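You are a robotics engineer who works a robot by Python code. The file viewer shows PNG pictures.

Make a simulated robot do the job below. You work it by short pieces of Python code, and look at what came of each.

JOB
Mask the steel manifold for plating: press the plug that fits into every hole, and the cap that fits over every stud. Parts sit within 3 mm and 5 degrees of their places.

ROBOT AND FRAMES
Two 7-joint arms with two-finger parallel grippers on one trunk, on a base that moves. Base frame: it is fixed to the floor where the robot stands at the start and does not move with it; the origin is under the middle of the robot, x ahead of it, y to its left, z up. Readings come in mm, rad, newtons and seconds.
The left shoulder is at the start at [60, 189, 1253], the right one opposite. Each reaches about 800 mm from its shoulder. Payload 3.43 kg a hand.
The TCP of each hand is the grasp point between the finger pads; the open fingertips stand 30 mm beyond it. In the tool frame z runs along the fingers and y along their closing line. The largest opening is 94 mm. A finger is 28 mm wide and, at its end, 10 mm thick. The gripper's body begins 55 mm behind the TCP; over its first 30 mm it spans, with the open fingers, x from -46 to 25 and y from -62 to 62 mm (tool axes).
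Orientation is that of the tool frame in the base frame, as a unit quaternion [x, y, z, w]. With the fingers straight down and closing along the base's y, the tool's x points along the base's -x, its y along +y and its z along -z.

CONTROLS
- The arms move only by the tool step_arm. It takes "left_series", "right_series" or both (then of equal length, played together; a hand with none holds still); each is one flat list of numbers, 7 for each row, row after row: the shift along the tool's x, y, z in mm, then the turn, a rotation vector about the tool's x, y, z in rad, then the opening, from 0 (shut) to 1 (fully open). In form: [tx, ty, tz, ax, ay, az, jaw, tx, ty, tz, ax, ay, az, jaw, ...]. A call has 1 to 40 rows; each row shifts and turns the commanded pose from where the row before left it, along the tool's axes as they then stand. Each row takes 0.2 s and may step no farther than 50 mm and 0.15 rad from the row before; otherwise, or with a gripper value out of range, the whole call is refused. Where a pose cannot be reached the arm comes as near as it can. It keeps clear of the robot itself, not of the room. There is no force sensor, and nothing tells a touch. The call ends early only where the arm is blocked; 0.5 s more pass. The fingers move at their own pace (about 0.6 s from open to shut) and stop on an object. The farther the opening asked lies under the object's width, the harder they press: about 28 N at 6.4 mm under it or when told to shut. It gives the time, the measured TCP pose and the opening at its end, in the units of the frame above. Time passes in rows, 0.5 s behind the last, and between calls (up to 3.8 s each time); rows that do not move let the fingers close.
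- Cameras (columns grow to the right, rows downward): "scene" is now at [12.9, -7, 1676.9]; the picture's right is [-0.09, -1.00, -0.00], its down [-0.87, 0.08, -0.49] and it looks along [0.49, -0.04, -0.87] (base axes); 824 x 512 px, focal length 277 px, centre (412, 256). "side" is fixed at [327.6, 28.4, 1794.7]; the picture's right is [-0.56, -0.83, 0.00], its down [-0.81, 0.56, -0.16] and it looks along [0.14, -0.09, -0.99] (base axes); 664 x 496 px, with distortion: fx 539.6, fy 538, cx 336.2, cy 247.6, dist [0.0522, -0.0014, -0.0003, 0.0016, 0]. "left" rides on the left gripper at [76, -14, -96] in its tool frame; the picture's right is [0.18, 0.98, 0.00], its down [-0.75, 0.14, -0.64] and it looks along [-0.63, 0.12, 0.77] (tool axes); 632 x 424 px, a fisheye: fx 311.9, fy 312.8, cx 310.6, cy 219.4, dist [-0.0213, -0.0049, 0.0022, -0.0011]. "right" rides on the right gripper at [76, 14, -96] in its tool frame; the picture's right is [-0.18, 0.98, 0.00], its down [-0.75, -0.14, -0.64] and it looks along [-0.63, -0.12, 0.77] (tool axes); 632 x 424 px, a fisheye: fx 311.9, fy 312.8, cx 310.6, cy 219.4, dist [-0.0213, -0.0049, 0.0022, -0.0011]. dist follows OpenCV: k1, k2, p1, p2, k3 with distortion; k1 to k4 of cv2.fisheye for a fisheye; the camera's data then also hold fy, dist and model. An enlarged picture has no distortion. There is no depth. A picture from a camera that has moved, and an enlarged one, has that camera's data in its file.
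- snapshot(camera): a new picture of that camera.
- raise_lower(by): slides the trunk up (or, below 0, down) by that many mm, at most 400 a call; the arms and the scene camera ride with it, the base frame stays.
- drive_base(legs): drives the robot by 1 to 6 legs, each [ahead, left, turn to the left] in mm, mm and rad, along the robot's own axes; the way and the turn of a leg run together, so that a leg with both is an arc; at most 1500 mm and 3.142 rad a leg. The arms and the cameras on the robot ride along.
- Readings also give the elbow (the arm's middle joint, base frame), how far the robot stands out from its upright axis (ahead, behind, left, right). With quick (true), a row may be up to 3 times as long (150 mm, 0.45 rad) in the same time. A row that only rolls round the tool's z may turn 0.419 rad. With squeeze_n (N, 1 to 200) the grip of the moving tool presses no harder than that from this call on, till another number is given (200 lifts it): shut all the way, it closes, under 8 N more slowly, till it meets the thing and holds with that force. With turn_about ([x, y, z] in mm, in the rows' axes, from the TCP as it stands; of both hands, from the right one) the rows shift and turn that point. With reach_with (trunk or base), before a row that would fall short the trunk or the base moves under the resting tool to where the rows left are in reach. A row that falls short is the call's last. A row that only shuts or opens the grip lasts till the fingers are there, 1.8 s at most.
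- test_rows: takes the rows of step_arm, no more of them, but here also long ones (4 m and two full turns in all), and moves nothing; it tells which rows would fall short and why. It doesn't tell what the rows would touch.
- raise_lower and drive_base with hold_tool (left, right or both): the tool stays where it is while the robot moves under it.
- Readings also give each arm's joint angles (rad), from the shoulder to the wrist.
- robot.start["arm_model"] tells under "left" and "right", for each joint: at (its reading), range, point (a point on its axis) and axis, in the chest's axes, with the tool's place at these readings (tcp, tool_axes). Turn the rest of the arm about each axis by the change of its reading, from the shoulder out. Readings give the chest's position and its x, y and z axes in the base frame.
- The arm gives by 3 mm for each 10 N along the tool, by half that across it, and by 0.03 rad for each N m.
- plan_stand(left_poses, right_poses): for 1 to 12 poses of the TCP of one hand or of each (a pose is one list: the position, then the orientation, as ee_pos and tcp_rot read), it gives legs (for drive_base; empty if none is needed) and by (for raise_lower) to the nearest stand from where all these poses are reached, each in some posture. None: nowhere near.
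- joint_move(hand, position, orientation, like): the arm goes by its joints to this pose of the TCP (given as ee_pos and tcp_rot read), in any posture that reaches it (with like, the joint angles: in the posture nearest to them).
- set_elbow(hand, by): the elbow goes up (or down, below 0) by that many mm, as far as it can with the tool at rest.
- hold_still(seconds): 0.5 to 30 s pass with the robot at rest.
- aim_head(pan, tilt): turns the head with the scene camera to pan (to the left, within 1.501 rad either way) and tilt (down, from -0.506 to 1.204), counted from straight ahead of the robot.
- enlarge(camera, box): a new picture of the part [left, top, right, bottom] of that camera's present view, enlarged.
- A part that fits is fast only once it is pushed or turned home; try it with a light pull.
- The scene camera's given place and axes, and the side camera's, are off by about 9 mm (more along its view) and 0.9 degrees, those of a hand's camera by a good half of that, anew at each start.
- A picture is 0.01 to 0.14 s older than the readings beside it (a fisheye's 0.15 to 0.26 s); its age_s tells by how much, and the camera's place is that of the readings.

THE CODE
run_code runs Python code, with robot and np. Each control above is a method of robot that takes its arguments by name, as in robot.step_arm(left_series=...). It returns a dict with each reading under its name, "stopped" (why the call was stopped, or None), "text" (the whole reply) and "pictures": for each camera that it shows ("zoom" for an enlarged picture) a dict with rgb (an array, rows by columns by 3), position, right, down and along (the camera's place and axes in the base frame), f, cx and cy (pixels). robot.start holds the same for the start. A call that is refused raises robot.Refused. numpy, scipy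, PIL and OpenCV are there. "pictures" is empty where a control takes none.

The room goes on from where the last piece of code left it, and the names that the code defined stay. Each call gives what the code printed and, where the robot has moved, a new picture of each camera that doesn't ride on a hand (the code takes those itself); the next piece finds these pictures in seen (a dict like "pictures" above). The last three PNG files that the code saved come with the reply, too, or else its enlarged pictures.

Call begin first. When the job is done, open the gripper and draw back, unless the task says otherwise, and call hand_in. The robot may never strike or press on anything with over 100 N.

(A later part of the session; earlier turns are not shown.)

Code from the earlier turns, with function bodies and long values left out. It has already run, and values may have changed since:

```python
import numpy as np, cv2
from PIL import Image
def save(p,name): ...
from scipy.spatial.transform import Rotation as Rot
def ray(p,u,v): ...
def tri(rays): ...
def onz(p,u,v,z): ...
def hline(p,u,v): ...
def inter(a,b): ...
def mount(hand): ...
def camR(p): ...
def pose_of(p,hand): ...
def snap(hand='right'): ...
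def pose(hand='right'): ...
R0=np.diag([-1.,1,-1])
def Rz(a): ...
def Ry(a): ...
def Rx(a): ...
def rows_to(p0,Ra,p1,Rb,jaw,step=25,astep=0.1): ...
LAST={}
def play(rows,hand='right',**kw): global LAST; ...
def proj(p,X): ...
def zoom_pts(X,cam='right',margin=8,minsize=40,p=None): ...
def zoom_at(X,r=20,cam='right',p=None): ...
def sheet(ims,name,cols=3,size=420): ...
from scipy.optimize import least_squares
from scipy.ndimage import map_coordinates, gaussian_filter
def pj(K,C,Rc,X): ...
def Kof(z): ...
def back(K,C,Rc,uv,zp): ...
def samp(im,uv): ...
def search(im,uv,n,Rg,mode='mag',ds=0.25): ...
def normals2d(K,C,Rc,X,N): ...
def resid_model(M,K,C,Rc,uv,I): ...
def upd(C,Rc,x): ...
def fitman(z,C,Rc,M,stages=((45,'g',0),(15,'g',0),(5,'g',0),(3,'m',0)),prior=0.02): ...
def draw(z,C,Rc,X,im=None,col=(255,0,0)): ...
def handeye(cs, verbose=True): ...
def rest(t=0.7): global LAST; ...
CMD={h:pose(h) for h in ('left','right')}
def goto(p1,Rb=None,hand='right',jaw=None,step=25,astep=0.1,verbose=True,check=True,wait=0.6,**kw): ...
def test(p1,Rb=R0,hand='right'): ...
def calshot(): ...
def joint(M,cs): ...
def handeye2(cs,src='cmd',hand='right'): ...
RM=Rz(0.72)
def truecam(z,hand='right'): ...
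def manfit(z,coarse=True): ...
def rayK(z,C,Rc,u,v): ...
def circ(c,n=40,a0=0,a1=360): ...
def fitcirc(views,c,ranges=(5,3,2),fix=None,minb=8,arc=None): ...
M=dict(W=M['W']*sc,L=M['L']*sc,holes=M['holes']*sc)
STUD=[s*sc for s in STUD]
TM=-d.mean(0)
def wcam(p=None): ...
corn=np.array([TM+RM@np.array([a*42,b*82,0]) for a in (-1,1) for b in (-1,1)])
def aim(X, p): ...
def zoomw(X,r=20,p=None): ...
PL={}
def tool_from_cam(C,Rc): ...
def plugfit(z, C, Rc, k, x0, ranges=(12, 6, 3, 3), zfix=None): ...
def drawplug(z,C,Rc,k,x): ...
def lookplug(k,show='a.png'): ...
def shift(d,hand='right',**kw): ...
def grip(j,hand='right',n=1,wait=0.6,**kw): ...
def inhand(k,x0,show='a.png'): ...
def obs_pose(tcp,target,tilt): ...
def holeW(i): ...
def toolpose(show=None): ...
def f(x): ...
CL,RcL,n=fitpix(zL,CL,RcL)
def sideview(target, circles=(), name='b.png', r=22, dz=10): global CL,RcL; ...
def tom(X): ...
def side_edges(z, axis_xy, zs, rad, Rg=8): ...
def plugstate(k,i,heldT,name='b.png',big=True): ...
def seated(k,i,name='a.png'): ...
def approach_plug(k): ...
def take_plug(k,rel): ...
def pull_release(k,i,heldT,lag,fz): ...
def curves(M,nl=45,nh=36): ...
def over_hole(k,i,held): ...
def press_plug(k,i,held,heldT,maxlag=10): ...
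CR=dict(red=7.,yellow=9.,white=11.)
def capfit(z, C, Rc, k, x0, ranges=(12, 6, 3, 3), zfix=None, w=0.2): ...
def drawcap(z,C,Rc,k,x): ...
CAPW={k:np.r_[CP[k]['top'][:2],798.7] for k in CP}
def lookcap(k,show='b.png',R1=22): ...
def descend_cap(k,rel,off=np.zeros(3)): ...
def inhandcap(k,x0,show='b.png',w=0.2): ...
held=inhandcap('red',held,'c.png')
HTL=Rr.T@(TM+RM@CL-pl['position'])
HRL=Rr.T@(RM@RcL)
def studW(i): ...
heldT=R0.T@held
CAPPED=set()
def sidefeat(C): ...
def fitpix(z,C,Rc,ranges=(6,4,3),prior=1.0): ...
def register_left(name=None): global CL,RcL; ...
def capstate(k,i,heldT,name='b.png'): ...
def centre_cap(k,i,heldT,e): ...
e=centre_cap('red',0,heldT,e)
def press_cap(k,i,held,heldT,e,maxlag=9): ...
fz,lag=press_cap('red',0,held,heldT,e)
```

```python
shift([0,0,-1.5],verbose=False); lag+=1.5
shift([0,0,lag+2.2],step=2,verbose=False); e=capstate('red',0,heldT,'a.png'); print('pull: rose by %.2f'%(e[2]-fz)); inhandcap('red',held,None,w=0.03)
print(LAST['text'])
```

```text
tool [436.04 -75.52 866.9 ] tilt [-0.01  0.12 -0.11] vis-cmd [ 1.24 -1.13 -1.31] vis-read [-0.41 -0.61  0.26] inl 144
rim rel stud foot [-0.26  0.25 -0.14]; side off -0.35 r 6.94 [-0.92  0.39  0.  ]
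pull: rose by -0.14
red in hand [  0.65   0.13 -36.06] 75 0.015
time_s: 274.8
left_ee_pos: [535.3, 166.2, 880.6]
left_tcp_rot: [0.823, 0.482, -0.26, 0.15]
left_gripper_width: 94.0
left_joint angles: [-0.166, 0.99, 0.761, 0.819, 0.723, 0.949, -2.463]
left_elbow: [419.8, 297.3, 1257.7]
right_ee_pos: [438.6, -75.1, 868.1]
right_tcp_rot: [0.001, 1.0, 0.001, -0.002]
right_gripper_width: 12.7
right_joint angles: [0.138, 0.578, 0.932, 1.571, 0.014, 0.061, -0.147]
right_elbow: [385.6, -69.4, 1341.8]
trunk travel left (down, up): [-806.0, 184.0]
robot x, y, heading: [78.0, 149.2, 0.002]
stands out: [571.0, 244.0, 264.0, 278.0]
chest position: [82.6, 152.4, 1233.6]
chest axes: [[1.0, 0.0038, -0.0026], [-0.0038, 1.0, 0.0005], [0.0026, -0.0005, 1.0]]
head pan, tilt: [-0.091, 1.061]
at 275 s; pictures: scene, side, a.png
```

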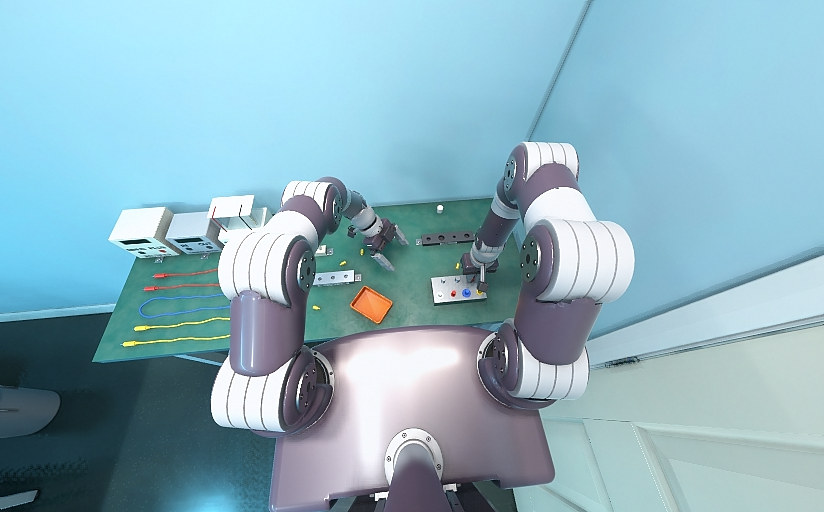

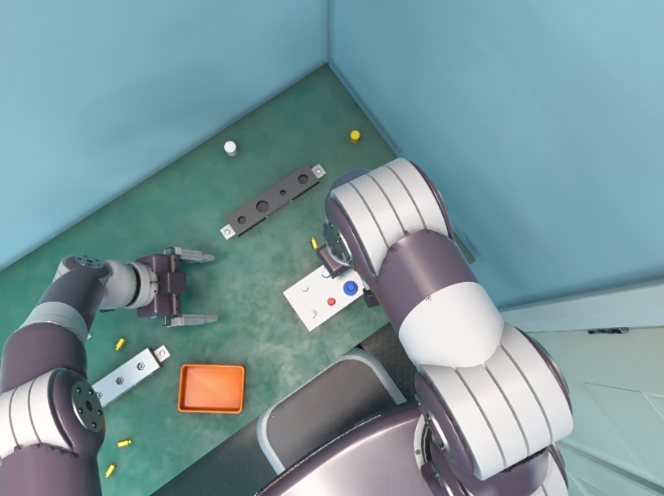

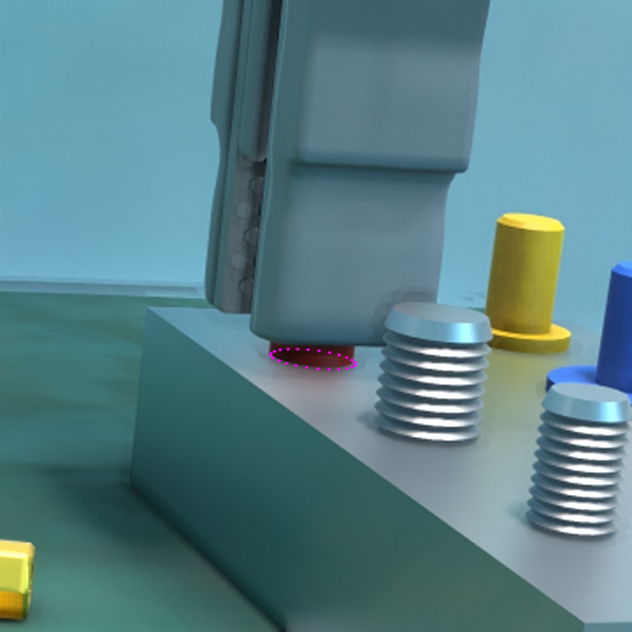

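```python
def release_cap(k,i):
    shift([0,0,-6.2],step=2,verbose=False); shift([0,0,3.5],step=2,verbose=False)
    grip((2*CR[k]+11)/94,n=2); shift([0,0,25],step=8,verbose=False); shift([0,0,32],step=15,verbose=False)
    return cap_seated(k,i)
def cap_seated(k,i,name='a.png'):
    p=snap(); zm=zoom_pts(aim(corn,p),margin=10,p=p); C,Rc,e,Ii,r=manfit(zm)
    g=np.r_[STUD[i][:2],0]; z=zoomw(TM+RM@g+[0,0,11],20,p)
    x,n,m=capfit(z,C,Rc,k,g,ranges=(8,5,3,3)); print(k,'cap seat',x-g,n,m)
    if name: sideview(g,[],name=name,dz=8,r=16)
    return x
release_cap('red',0)
def tcp_for(bottom,R): return np.array(bottom)+[0,0,16]-R@[0,0,22.]
for a in (10,15,20,25):
    R=Ry(-a)@R0; print(a,test(tcp_for(CAPW['white'],R),R)[:160], '|', test(tcp_for(CAPW['white'],R)+[0,0,60],R)[:160])
R=Rz(-90)@Ry(-15)@R0; print(test(tcp_for(CAPW['yellow'],R),R))
```

```text
width 24.5
red cap seat [ 0.28  0.09 -0.16] 101 0.018
10 right hand would fall short: row 8 (row 8: joint 6 at its end (1 is at the shoulder); short by 5.0 mm and 0.0 rad; the last pose is in reach with the trunk move | every row is in reach
15 every row is in reach | every row is in reach
20 every row is in reach | every row is in reach
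25 every row is in reach | every row is in reach
every row is in reach
at 282 s; pictures: scene, side, a.png
```

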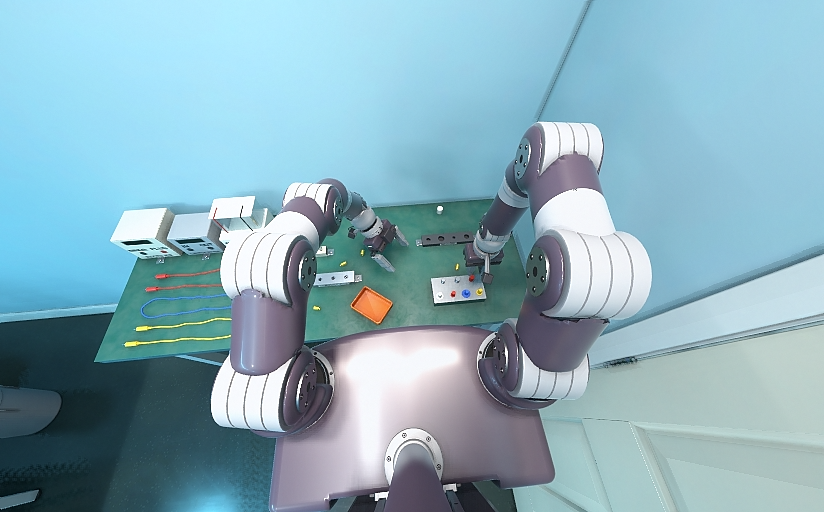

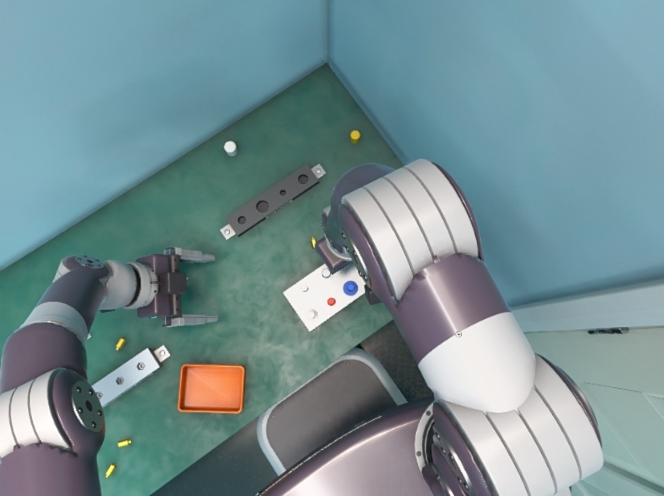

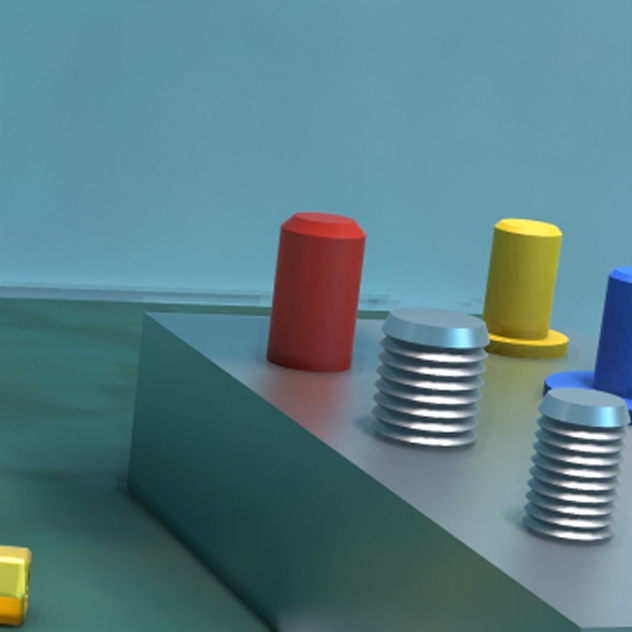

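```python
RW=Ry(-17)@R0
print(test(tcp_for(studW(1)-[0,0,18],RW)+[0,0,60],RW)); print(test(tcp_for(studW(1)-[0,0,18],RW)+[0,0,-10],RW))
t=tcp_for(CAPW['white'],RW); print(t)
goto((600,-20,930),RW,jaw=42/94); goto(t+[0,0,70],RW); goto(t+[0,0,42],RW,step=10); rel=lookcap('white',R1=25); print(LAST['text']); save(snap(),'c.png')
```

```text
every row is in reach
every row is in reach
[733.92 -16.94 835.74]
right cmd [600. -20. 930.] cam-cmd [-0.92 -2.    0.64] [ 0.12 -0.03 -0.03] read-cmd [ 0.4 -1.6  0.7] w 41.6
right cmd [733.92 -16.94 905.74] cam-cmd [ 1.38 -1.77 -0.01] [ 0.11  0.04 -0.02] read-cmd [ 3.78 -2.66  0.96] w 41.6
right cmd [733.92 -16.94 877.74] cam-cmd [ 0.95 -1.5   2.19] [ 0.16 -0.09  0.04] read-cmd [ 1.68 -2.26  2.76] w 41.6
white world [740.36 -17.13 799.41] 101 0.021 rel to TCP (world axes) [  5.49   1.31 -80.52] cam-cmd [ 0.95 -1.5   2.19]
time_s: 289.2
left_ee_pos: [536.2, 166.0, 880.1]
left_tcp_rot: [0.823, 0.483, -0.26, 0.15]
left_gripper_width: 94.0
left_joint angles: [-0.166, 1.007, 0.759, 0.808, 0.724, 0.944, -2.466]
left_elbow: [418.8, 294.6, 1258.9]
right_ee_pos: [735.6, -19.2, 880.5]
right_tcp_rot: [0.001, 0.989, 0.001, 0.149]
right_gripper_width: 41.6
right_joint angles: [-0.028, 1.326, 0.295, 0.689, -0.016, 0.531, 0.044]
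right_elbow: [451.2, -24.6, 1233.5]
trunk travel left (down, up): [-811.0, 179.0]
robot x, y, heading: [77.9, 149.2, 0.002]
stands out: [683.0, 244.0, 264.0, 265.0]
chest position: [82.1, 152.8, 1238.8]
chest axes: [[1.0, 0.0038, -0.0028], [-0.0038, 1.0, 0.0003], [0.0028, -0.0002, 1.0]]
head pan, tilt: [-0.091, 1.061]
at 289 s; pictures: scene, side, b.png, c.png
```

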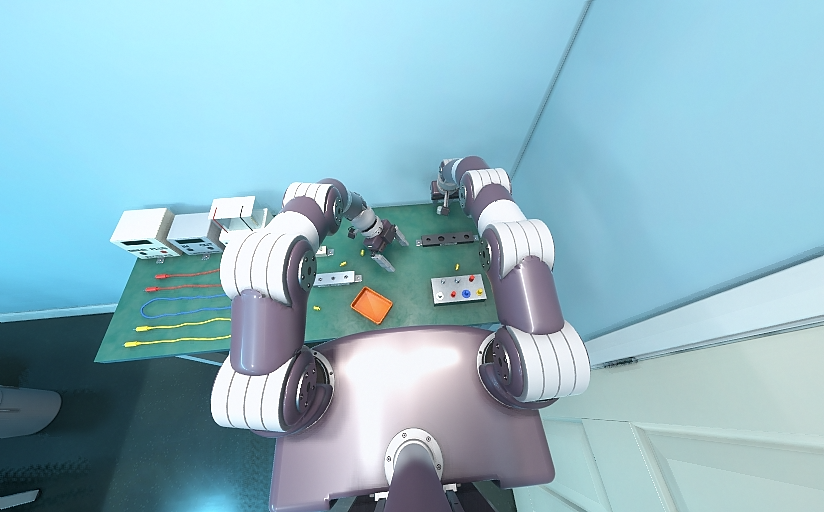

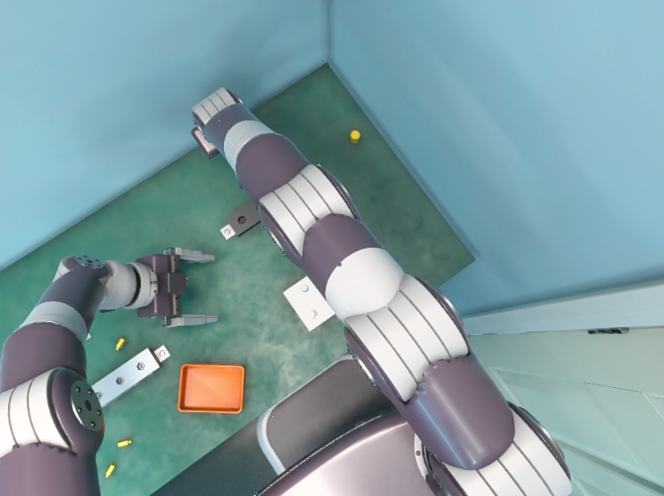

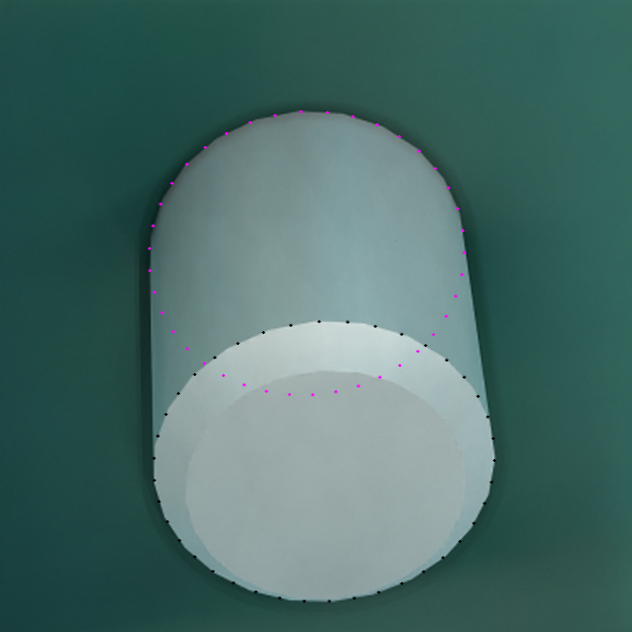

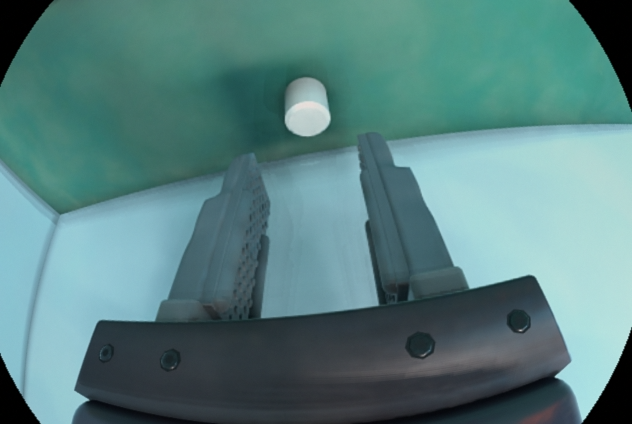

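```python
off=RW@[0,0,22.]-[0,0,16.7]+[0,0,36]; print(off)
rel=descend_cap('white',rel,off)
d=rel-off+[0,0,36]; print(d)
assert np.hypot(*d[:2])<1.8 and abs(d[2])<2
grip(27/94); r=grip(0,n=2)
held=inhandcap('white',rel*[1,0,1],'b.png')
shift([0,0,15],step=5,verbose=False); shift([0,0,75],step=20,verbose=False)
held=inhandcap('white',held,'c.png')
```

```text
[ 6.43  0.   -1.74]
white world [741.19 -16.86 798.5 ] 100 0.023 rel to TCP (world axes) [  7.05  -0.69 -61.82] cam-cmd [ 1.16 -0.54  1.36]
white world [740.02 -17.1  799.09] 90 0.022 rel to TCP (world axes) [  5.77  -0.06 -45.54] cam-cmd [ 0.84 -0.93  1.75]
white world [740.34 -17.03 799.19] 85 0.021 rel to TCP (world axes) [  6.63  -0.04 -37.67] cam-cmd [ 0.77 -0.84  1.78]
[ 0.2  -0.04  0.07]
width 26.6
width 20.6
white in hand [  6.51   0.24 -37.11] 75 0.059
white in hand [  6.37   0.23 -36.99] 59 0.034
at 300 s; pictures: scene, side, a.png, b.png, c.png
```

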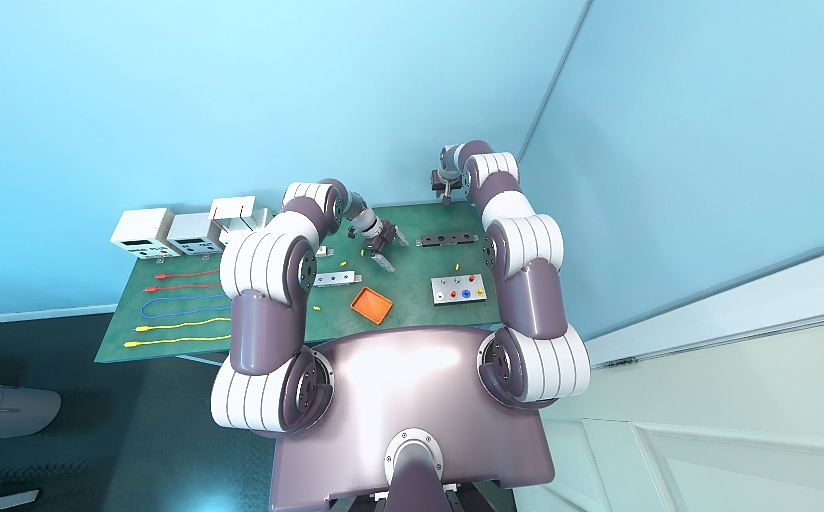

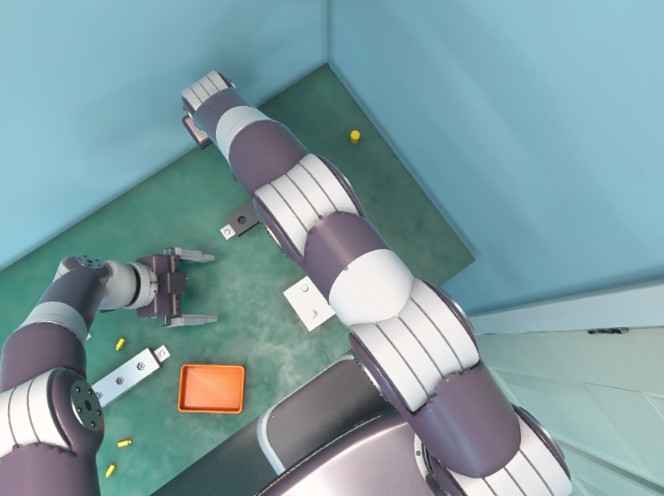

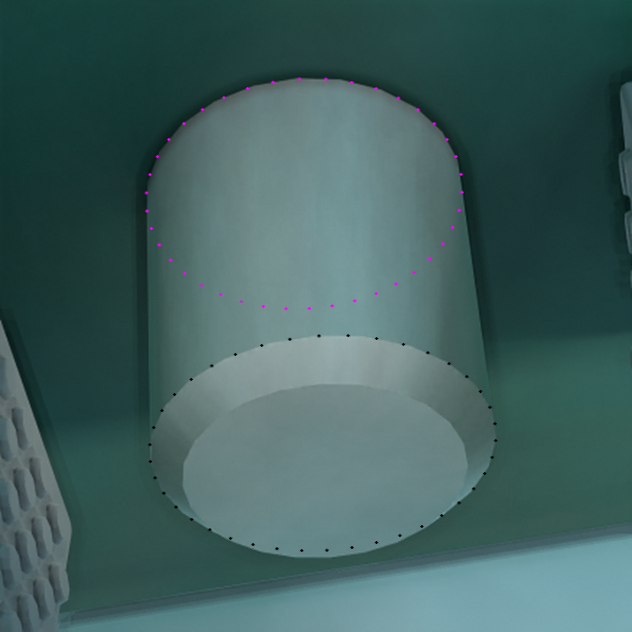

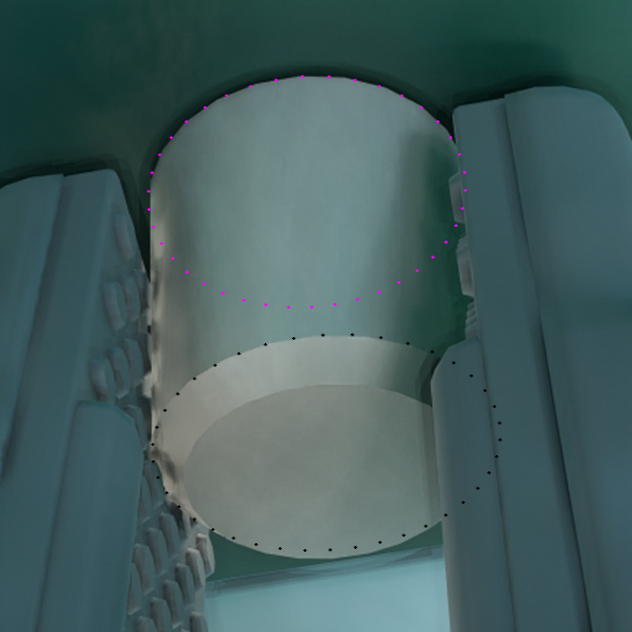

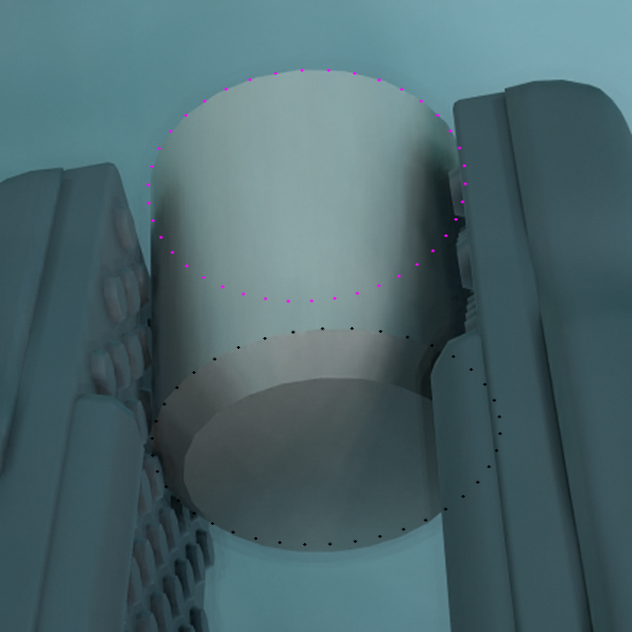

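```python
held=np.array([6.55,0.2,-37.5]); heldT=RW.T@held
goto((560,-30,935),RW,verbose=False); goto((385,-30,935),RW)
p=snap(); zm=zoom_pts(aim(corn,p),margin=10,p=p); C,Rc,e_,Ii,r=manfit(zm); print((abs(r)<0.1).sum(),[(k,int(((Ii==k)&(abs(r)<0.1)).sum())) for k in range(4)])
LM=[]
for i,k in enumerate(['yellow','blue','red','white']):
    hx=M['holes'][i][:2]; z=zoomw(TM+RM@np.r_[hx,11],19,p)
    a,n,m=fitcirc([(z,C,Rc)],[*hx,2.4,PL[k]['fl'][3]],ranges=(6,4,3),fix={0:hx[0],1:hx[1]},arc=lambda c:c>0)
    b,n2,m2=fitcirc([(z,C,Rc)],[*hx,21.2,5.97],ranges=(6,4,3),fix={0:hx[0],1:hx[1]},arc=lambda c:c>0)
    print(k,a,n,round(m,3),b,n2,round(m2,3)); LM+=[a,b]
Image.fromarray(draw(zm,C,Rc,np.r_[curves(M)[0],*[circ(c)[0] for c in LM]])).save('a.png')
```

```text
right cmd [385. -30. 935.] cam-cmd [ 2.19 -3.49  2.12] [ 0.19  0.2  -0.07] read-cmd [ 2.7 -3.8  3.5] w 20.6
153 [(0, 45), (1, 18), (2, 45), (3, 45)]
yellow [-20.98 -62.96   2.67   9.66] 36 0.021 [-20.99 -62.96  21.21   5.99] 36 0.021
blue [-20.99 -20.97   2.63  13.64] 36 0.02 [-20.99 -20.97  21.12   5.99] 35 0.011
red [-21.01  21.03   2.68   7.68] 36 0.016 [-21.01  21.03  21.16   6.  ] 36 0.018
white [-21.05  63.05   2.66  11.63] 36 0.019 [-21.06  63.06  21.12   5.96] 36 0.021
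at 305 s; pictures: scene, side, a.png
```

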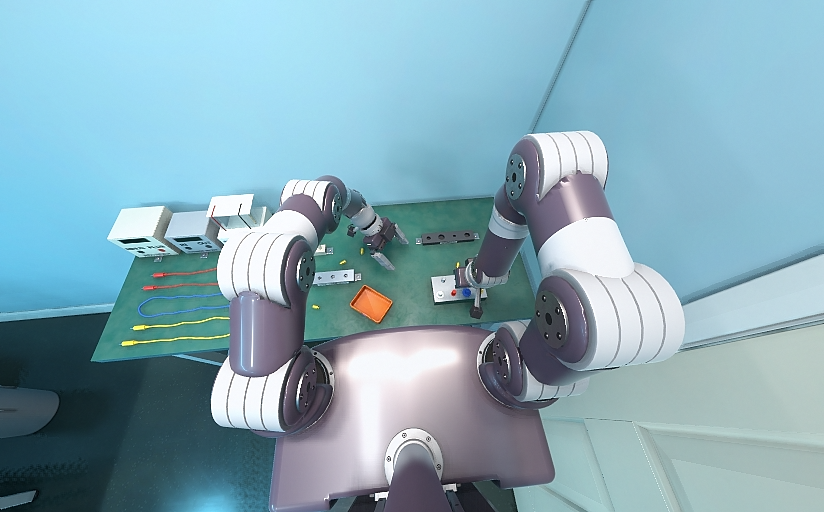

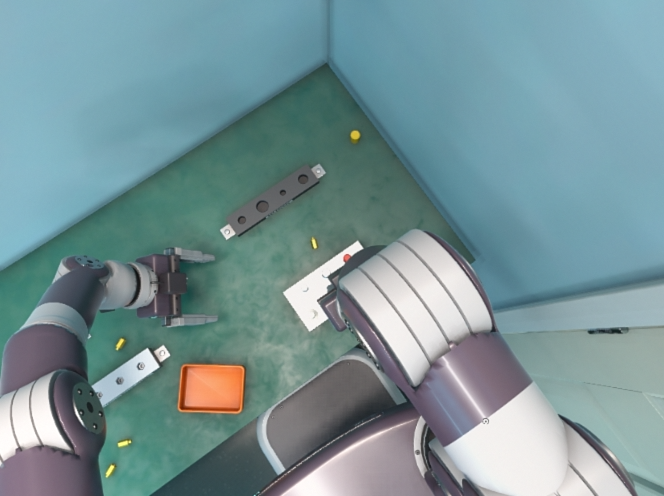

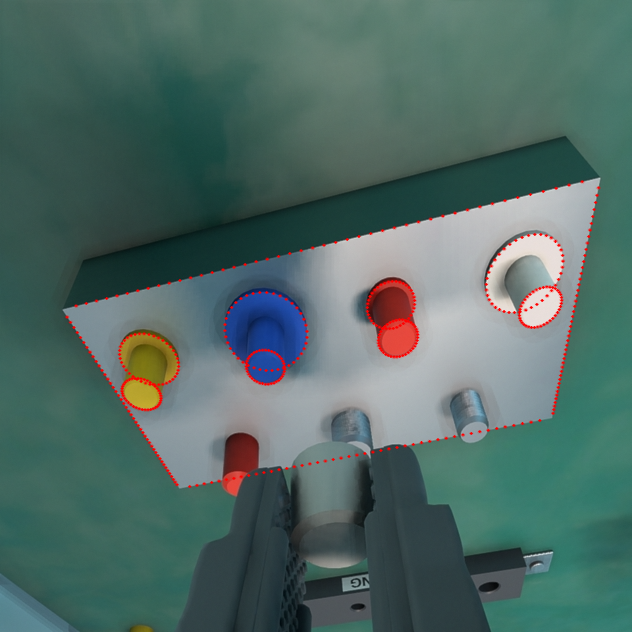

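```python
def topfeat(C):
    X=[];T=[]
    for sx in (-1,1):
        for a in np.linspace(-.47,.47,40):
            X.append([sx*M['W']/2,a*164,0]);T.append([0,1,0]); X.append([a*84,sx*M['L']/2,0]);T.append([1,0,0])
    for c in LM:
        P,N=circ(c,40); t=(C-c[:3])[:2]; t/=np.linalg.norm(t); m=N[:,:2]@t>0
        X+=list(P[m]);T+=list(np.cross([0,0,1.],N[m]))
    for i,s in enumerate(STUD):
        if i not in CAPPED:
            P,N=circ(s,20); X+=list(P);T+=list(np.cross([0,0,1.],N))
    return np.array(X,float),np.array(T,float)
def fittop(z,C,Rc,ranges=(10,6,3,2.5),prior=1.0):
    K=Kof(z); g=gaussian_filter(z['rgb'].astype(float),(0.7,0.7,0)); C0,Rc0=C.copy(),Rc.copy()
    for Rg in ranges:
        X,T=topfeat(C); uv=pj(K,C,Rc,X); t=pj(K,C,Rc,X+0.1*T)-uv; t/=np.linalg.norm(t,axis=1)[:,None]; n=np.c_[t[:,1],-t[:,0]]
        e,b,ok=search(g,uv,n,Rg); ok&=b>7
        def f(x):
            c,r=upd(C,Rc,x); return np.r_[((pj(K,c,r,X[ok])-e[ok])*n[ok]).sum(1),prior*0.1*(c-C0)/1,prior*0.1*Rot.from_matrix(r@Rc0.T).as_rotvec()/0.0015]
        s=least_squares(f,np.zeros(6),loss='soft_l1',f_scale=0.5,x_scale=[1,1,1,.005,.005,.005]);s=least_squares(f,s.x,loss='cauchy',f_scale=0.3,x_scale=[1,1,1,.005,.005,.005]); C,Rc=upd(C,Rc,s.x)
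    return C,Rc,int((abs(s.fun)<0.4).sum())
def camman(p):
    zm=zoom_pts(aim(corn,p),margin=10,p=p); C,Rc=truecam(zm); C,Rc,n=fittop(zm,tom(C),RM.T@Rc); return zm,C,Rc,n
def toolpose(show=None):
    p=snap(); zm,C,Rc,n=camman(p)
    if show: Image.fromarray(draw(zm,C,Rc,topfeat(C)[0])).save(show)
    pt,Rt=tool_from_cam(TM+RM@C,RM@Rc); pr,Rr=pose_of(p,'right')
    print('tool',pt,'tilt',np.degrees(Rot.from_matrix(Rt@CMD['right'][1].T).as_rotvec()),'vis-cmd',pt-CMD['right'][0],'vis-read',pt-pr,'inl',n)
    return pt,Rt
toolpose()
tgt=studW(1)-[0,0,18]-held+[-1.5,2.5,0]
goto(tgt+[0,0,60],RW,verbose=False); goto(tgt+[0,0,32],RW,step=10)
register_left('a.png'); e=capstate('white',1,heldT); toolpose('c.png'); print(e)
```

```text
tool [386.24 -33.04 937.7 ] tilt [ 0.14  0.15 -0.05] vis-cmd [ 1.24 -3.04  2.7 ] vis-read [-0.95  0.45  0.57] inl 307
right cmd [427.85 -27.24 900.16] cam-cmd [ 2.77 -1.46  1.11] [ 0.17  0.17 -0.06] read-cmd [ 2.45 -1.56  2.34] w 20.6
left reg [-1.38 -1.55 -0.54] 208
tool [429.49 -29.34 901.91] tilt [ 0.14  0.14 -0.04] vis-cmd [ 1.64 -2.1   1.75] vis-read [-1.13 -0.64  0.64] inl 315
rim rel stud foot [ 0.06  0.49 33.71]; side off 0.20 r 11.02 stud off -0.01 r 7.84 [-0.9   0.44  0.  ]
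tool [429.49 -29.34 901.91] tilt [ 0.14  0.14 -0.04] vis-cmd [ 1.64 -2.1   1.75] vis-read [-1.13 -0.65  0.64] inl 315
[-0.16  0.49 33.71]
at 308 s; pictures: scene, side, a.png, b.png, c.png
```

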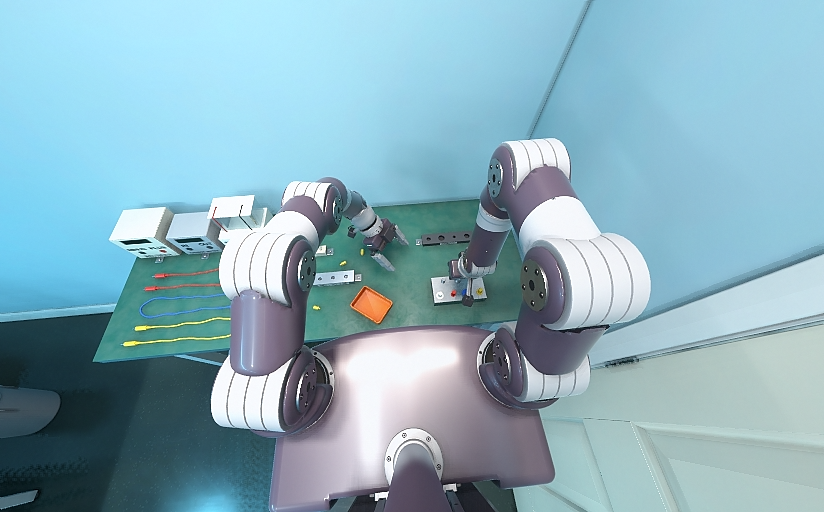

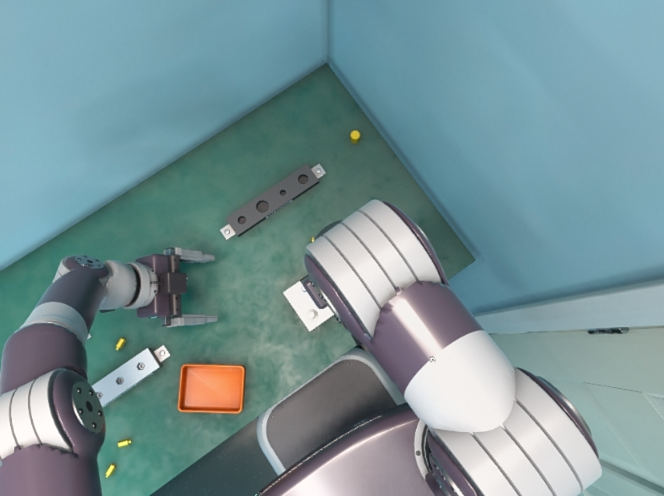

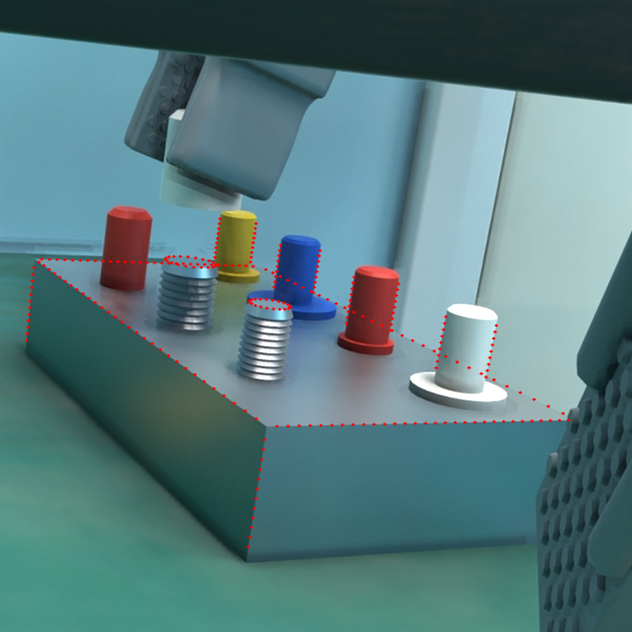

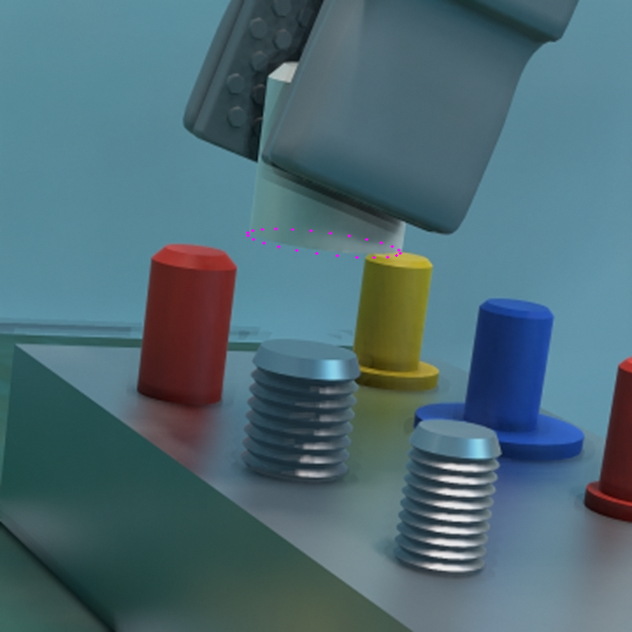

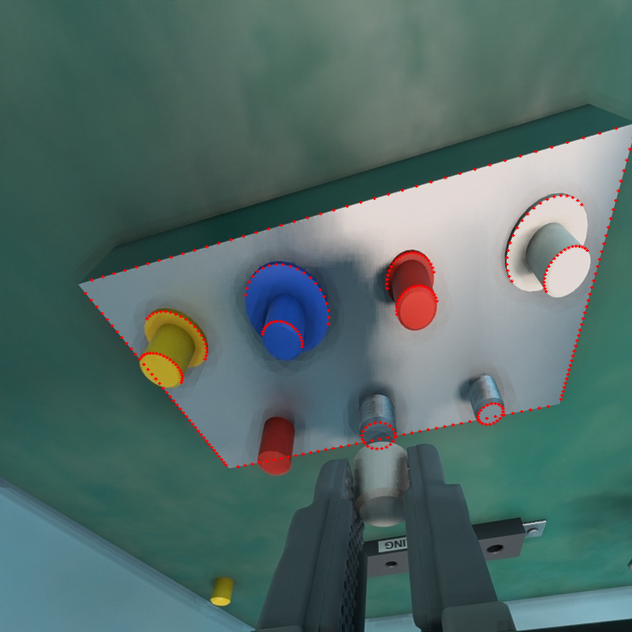

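```python
e=centre_cap('white',1,heldT,e)
assert np.hypot(*e[:2])<0.75
fz,lag=press_cap('white',1,held,heldT,e)
```

```text
tool [429.09 -29.71 893.18] tilt [ 0.14  0.17 -0.04] vis-cmd [ 1.07 -1.98  2.23] vis-read [-0.24 -0.33 -0.15] inl 305
rim rel stud foot [-0.36  0.13 24.99]; side off -0.50 r 11.70 stud off -0.01 r 7.84 [-0.9   0.44  0.  ]
tool [428.93 -29.87 890.34] tilt [ 0.14  0.16 -0.05] vis-cmd [ 1.06 -2.04  2.58] vis-read [ 0.89  0.81 -0.25] inl 301
rim rel stud foot [-0.52 -0.03 22.14]; side off -0.51 r 11.75 stud off -0.00 r 7.87 [-0.9   0.44  0.  ]
tool [428.88 -29.03 887.44] tilt [ 0.14  0.18 -0.04] vis-cmd [ 1.05 -1.22  2.33] vis-read [-0.11  1.39 -0.53] inl 301
rim rel stud foot [-0.58  0.81 19.25]; side off -0.72 r 11.93 stud off 0.01 r 7.83 [-0.9   0.44  0.  ]
e [ 0.22  0.81 19.25]
Traceback (most recent call last):
  File "code54", line 2, in <module>
    assert np.hypot(*e[:2])<0.75
           ^^^^^^^^^^^^^^^^^^^^^
AssertionError
at 311 s; pictures: scene, side, b.png
```

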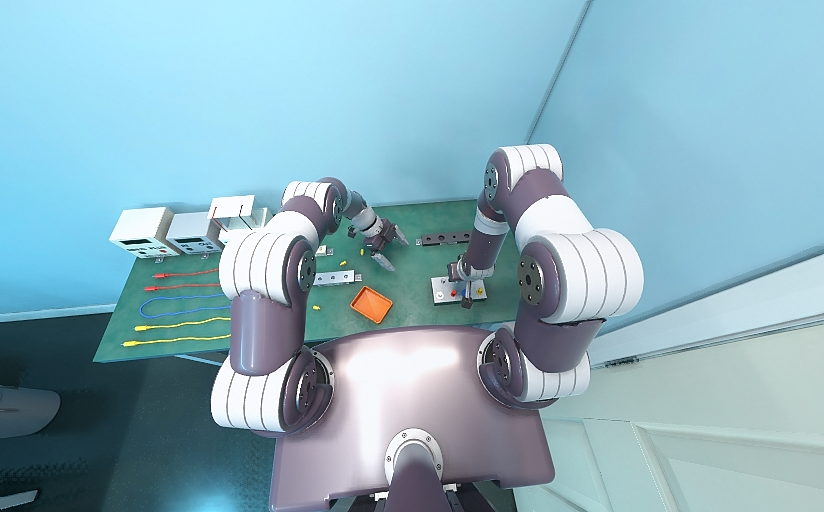

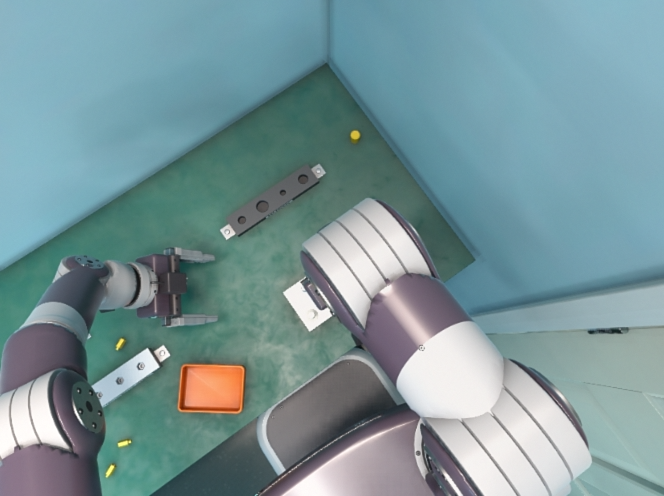

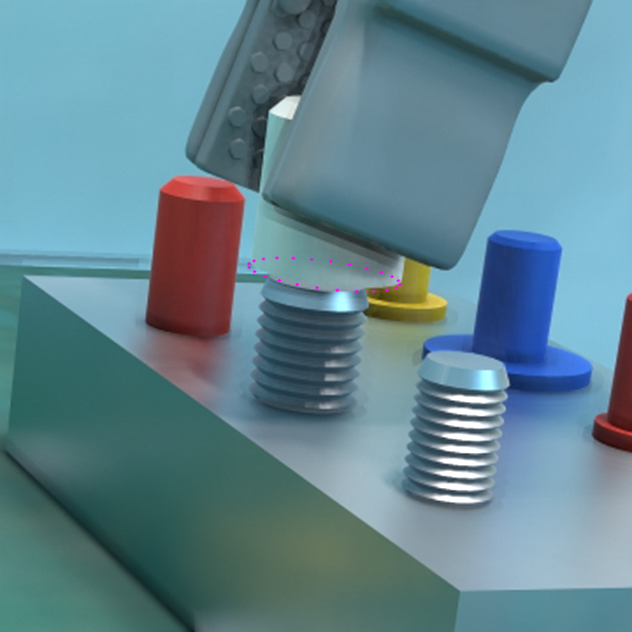

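```python
def capstate(k,i,heldT,name='b.png'):
    pt,Rt=toolpose(); b=tom(pt+Rt@heldT); sx=STUD[i][:2]
    zs=sideview(np.r_[sx,0],[np.r_[b,CR[k]]],name=name,dz=max(8,b[2]*0.7),r=16)
    o,r1,lat=side_edges(zs,b[:2],b[2]+np.linspace(1.0,2.8,6),CR[k],Rg=6)
    print('rim rel stud foot %s; side off %.2f r %.2f'%(b-np.r_[sx,0],o,r1))
    if abs(r1-CR[k])>0.2: o=0
    return b+np.r_[o/lat[0],0,0]-np.r_[sx,0]
e=capstate('white',1,heldT); print(e)
for j in range(3):
    shift(RM@(-e*[0.8,0.8,0]+[0,0,(1.5 if j%2==0 else -1.5)]),verbose=False); e=capstate('white',1,heldT); print(e)
    if np.hypot(*e[:2])<0.45: break
```

```text
tool [428.88 -29.03 887.45] tilt [ 0.14  0.18 -0.04] vis-cmd [ 1.05 -1.23  2.33] vis-read [-0.11  1.39 -0.53] inl 301
rim rel stud foot [-0.58  0.8  19.25]; side off 0.29 r 10.94
[-0.9   0.8  19.25]
tool [429.78 -30.25 888.59] tilt [ 0.15  0.19 -0.04] vis-cmd [ 1.22 -1.82  1.97] vis-read [-0.88 -1.17 -0.55] inl 292
rim rel stud foot [ 0.3  -0.43 20.39]; side off -0.11 r 11.27
[ 0.3  -0.43 20.39]
tool [429.74 -29.42 887.72] tilt [ 0.14  0.18 -0.04] vis-cmd [ 1.42 -1.32  2.6 ] vis-read [ 0.18  0.4  -0.51] inl 301
rim rel stud foot [ 0.27  0.4  19.52]; side off -0.21 r 11.46
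[ 0.27  0.4  19.52]
tool [428.82 -29.64 889.24] tilt [ 0.14  0.18 -0.04] vis-cmd [ 0.72 -1.21  2.62] vis-read [-0.16 -1.   -0.31] inl 300
rim rel stud foot [-0.64  0.2  21.04]; side off 0.22 r 10.93
[-0.89  0.2  21.04]
at 315 s; pictures: scene, side, b.png
```

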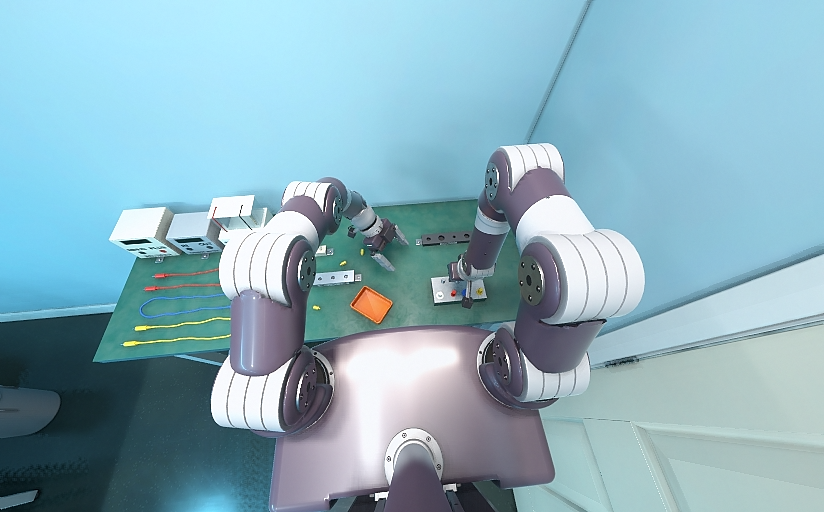

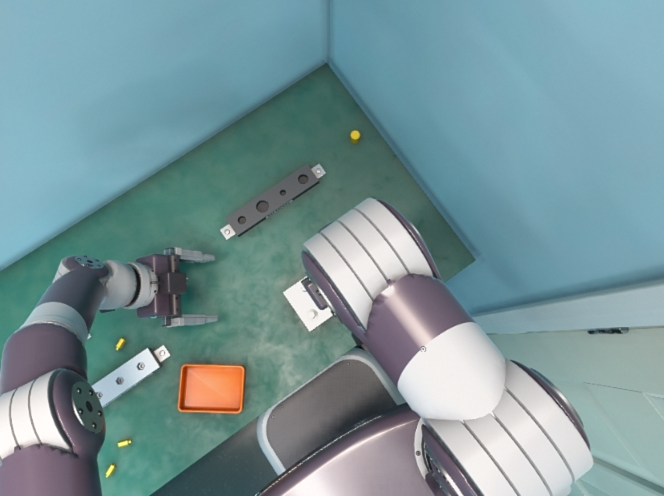

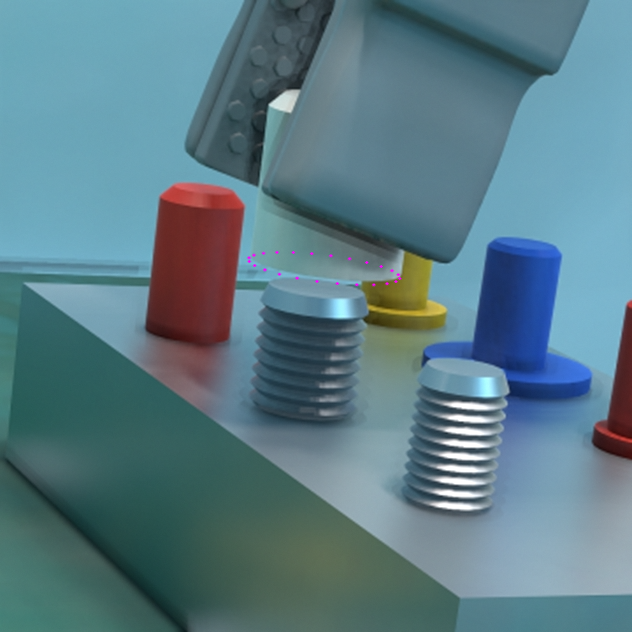

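```python
held=held+[-0.27,0,0]; heldT=RW.T@held
def capstate(k,i,heldT,name='b.png'):
    pt,Rt=toolpose(); b=tom(pt+Rt@heldT); sx=STUD[i][:2]
    zs=sideview(np.r_[sx,0],[np.r_[b,CR[k]]],name=name,dz=max(8,b[2]*0.7),r=16)
    o,r1,lat=side_edges(zs,b[:2],b[2]+np.linspace(1.0,2.8,6),CR[k],Rg=5)
    print('rim rel stud foot %s; side off %.2f r %.2f'%(b-np.r_[sx,0],o,r1))
    return b-np.r_[sx,0]
shift([0.5,-0.3,-1.8],verbose=False); e=capstate('white',1,heldT)
assert np.hypot(*e[:2])<0.7
fz,lag=press_cap('white',1,held,heldT,e)
```

```text
tool [429.39 -30.05 887.21] tilt [ 0.14  0.2  -0.04] vis-cmd [ 0.8  -1.33  2.39] vis-read [ 0.24 -0.42 -0.09] inl 299
rim rel stud foot [-0.36 -0.22 19.01]; side off 0.07 r 10.96
tool [429.57 -30.02 881.52] tilt [ 0.14  0.18 -0.04] vis-cmd [ 0.79 -1.4   2.2 ] vis-read [ 0.65 -0.75  0.76] inl 296
rim rel stud foot [-0.17 -0.18 13.32]; side off -0.32 r 11.28
--- z 13.32 lag -0.2
tool [430.02 -30.15 877.21] tilt [ 0.17  0.19 -0.03] vis-cmd [ 1.25 -1.54  1.89] vis-read [0.52 0.67 0.37] inl 292
rim rel stud foot [ 0.27 -0.31  9.01]; side off -0.32 r 11.09
white in hand [  6.45   0.18 -37.11] 72 0.049
--- rim z 9.01 lag -0.5 slip 0.39
tool [429.94 -30.18 872.67] tilt [ 0.16  0.2  -0.04] vis-cmd [ 1.16 -1.57  1.35] vis-read [ 0.15 -0.39 -0.79] inl 292
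rim rel stud foot [ 0.18 -0.34  4.47]; side off -0.33 r 10.78
white in hand [  6.26   0.19 -36.97] 68 0.033
--- rim z 4.47 lag -1.0 slip 0.53
tool [429.68 -30.19 869.96] tilt [ 0.16  0.19 -0.04] vis-cmd [ 0.91 -1.57  1.64] vis-read [1.22 0.1  0.38] inl 291
rim rel stud foot [-0.06 -0.34  1.76]; side off -0.27 r 10.79
white in hand [  5.93   0.21 -36.68] 70 0.044
--- rim z 1.76 lag -0.7 slip 0.82
tool [429.65 -30.13 867.8 ] tilt [ 0.1   0.11 -0.06] vis-cmd [ 0.88 -1.52  2.48] vis-read [ 0.41 -1.19 -0.13] inl 294
rim rel stud foot [-0.05 -0.33 -0.39]; side off -0.10 r 10.93
white in hand [  5.87   0.16 -36.6 ] 66 0.043
--- rim z -0.39 lag 0.1 slip 0.90
tool [429.79 -29.62 867.84] tilt [ 0.06  0.05 -0.09] vis-cmd [ 1.01 -1.    5.52] vis-read [ 0.64 -0.15 -0.02] inl 296
rim rel stud foot [ 0.14  0.15 -0.35]; side off -0.19 r 10.83
white in hand [  6.21   0.15 -36.83] 76 0.024
--- rim z -0.35 lag 3.1 slip 0.67
tool [429.81 -29.58 867.8 ] tilt [ 0.03 -0.09 -0.15] vis-cmd [ 1.04 -0.97  8.49] vis-read [-0.34 -0.04 -0.87] inl 294
rim rel stud foot [ 0.25  0.15 -0.37]; side off 0.01 r 10.91
white in hand [  6.29   0.13 -36.84] 72 0.024
--- rim z -0.37 lag 6.1 slip 0.66
at 325 s; pictures: scene, side, a.png, b.png, c.png
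```

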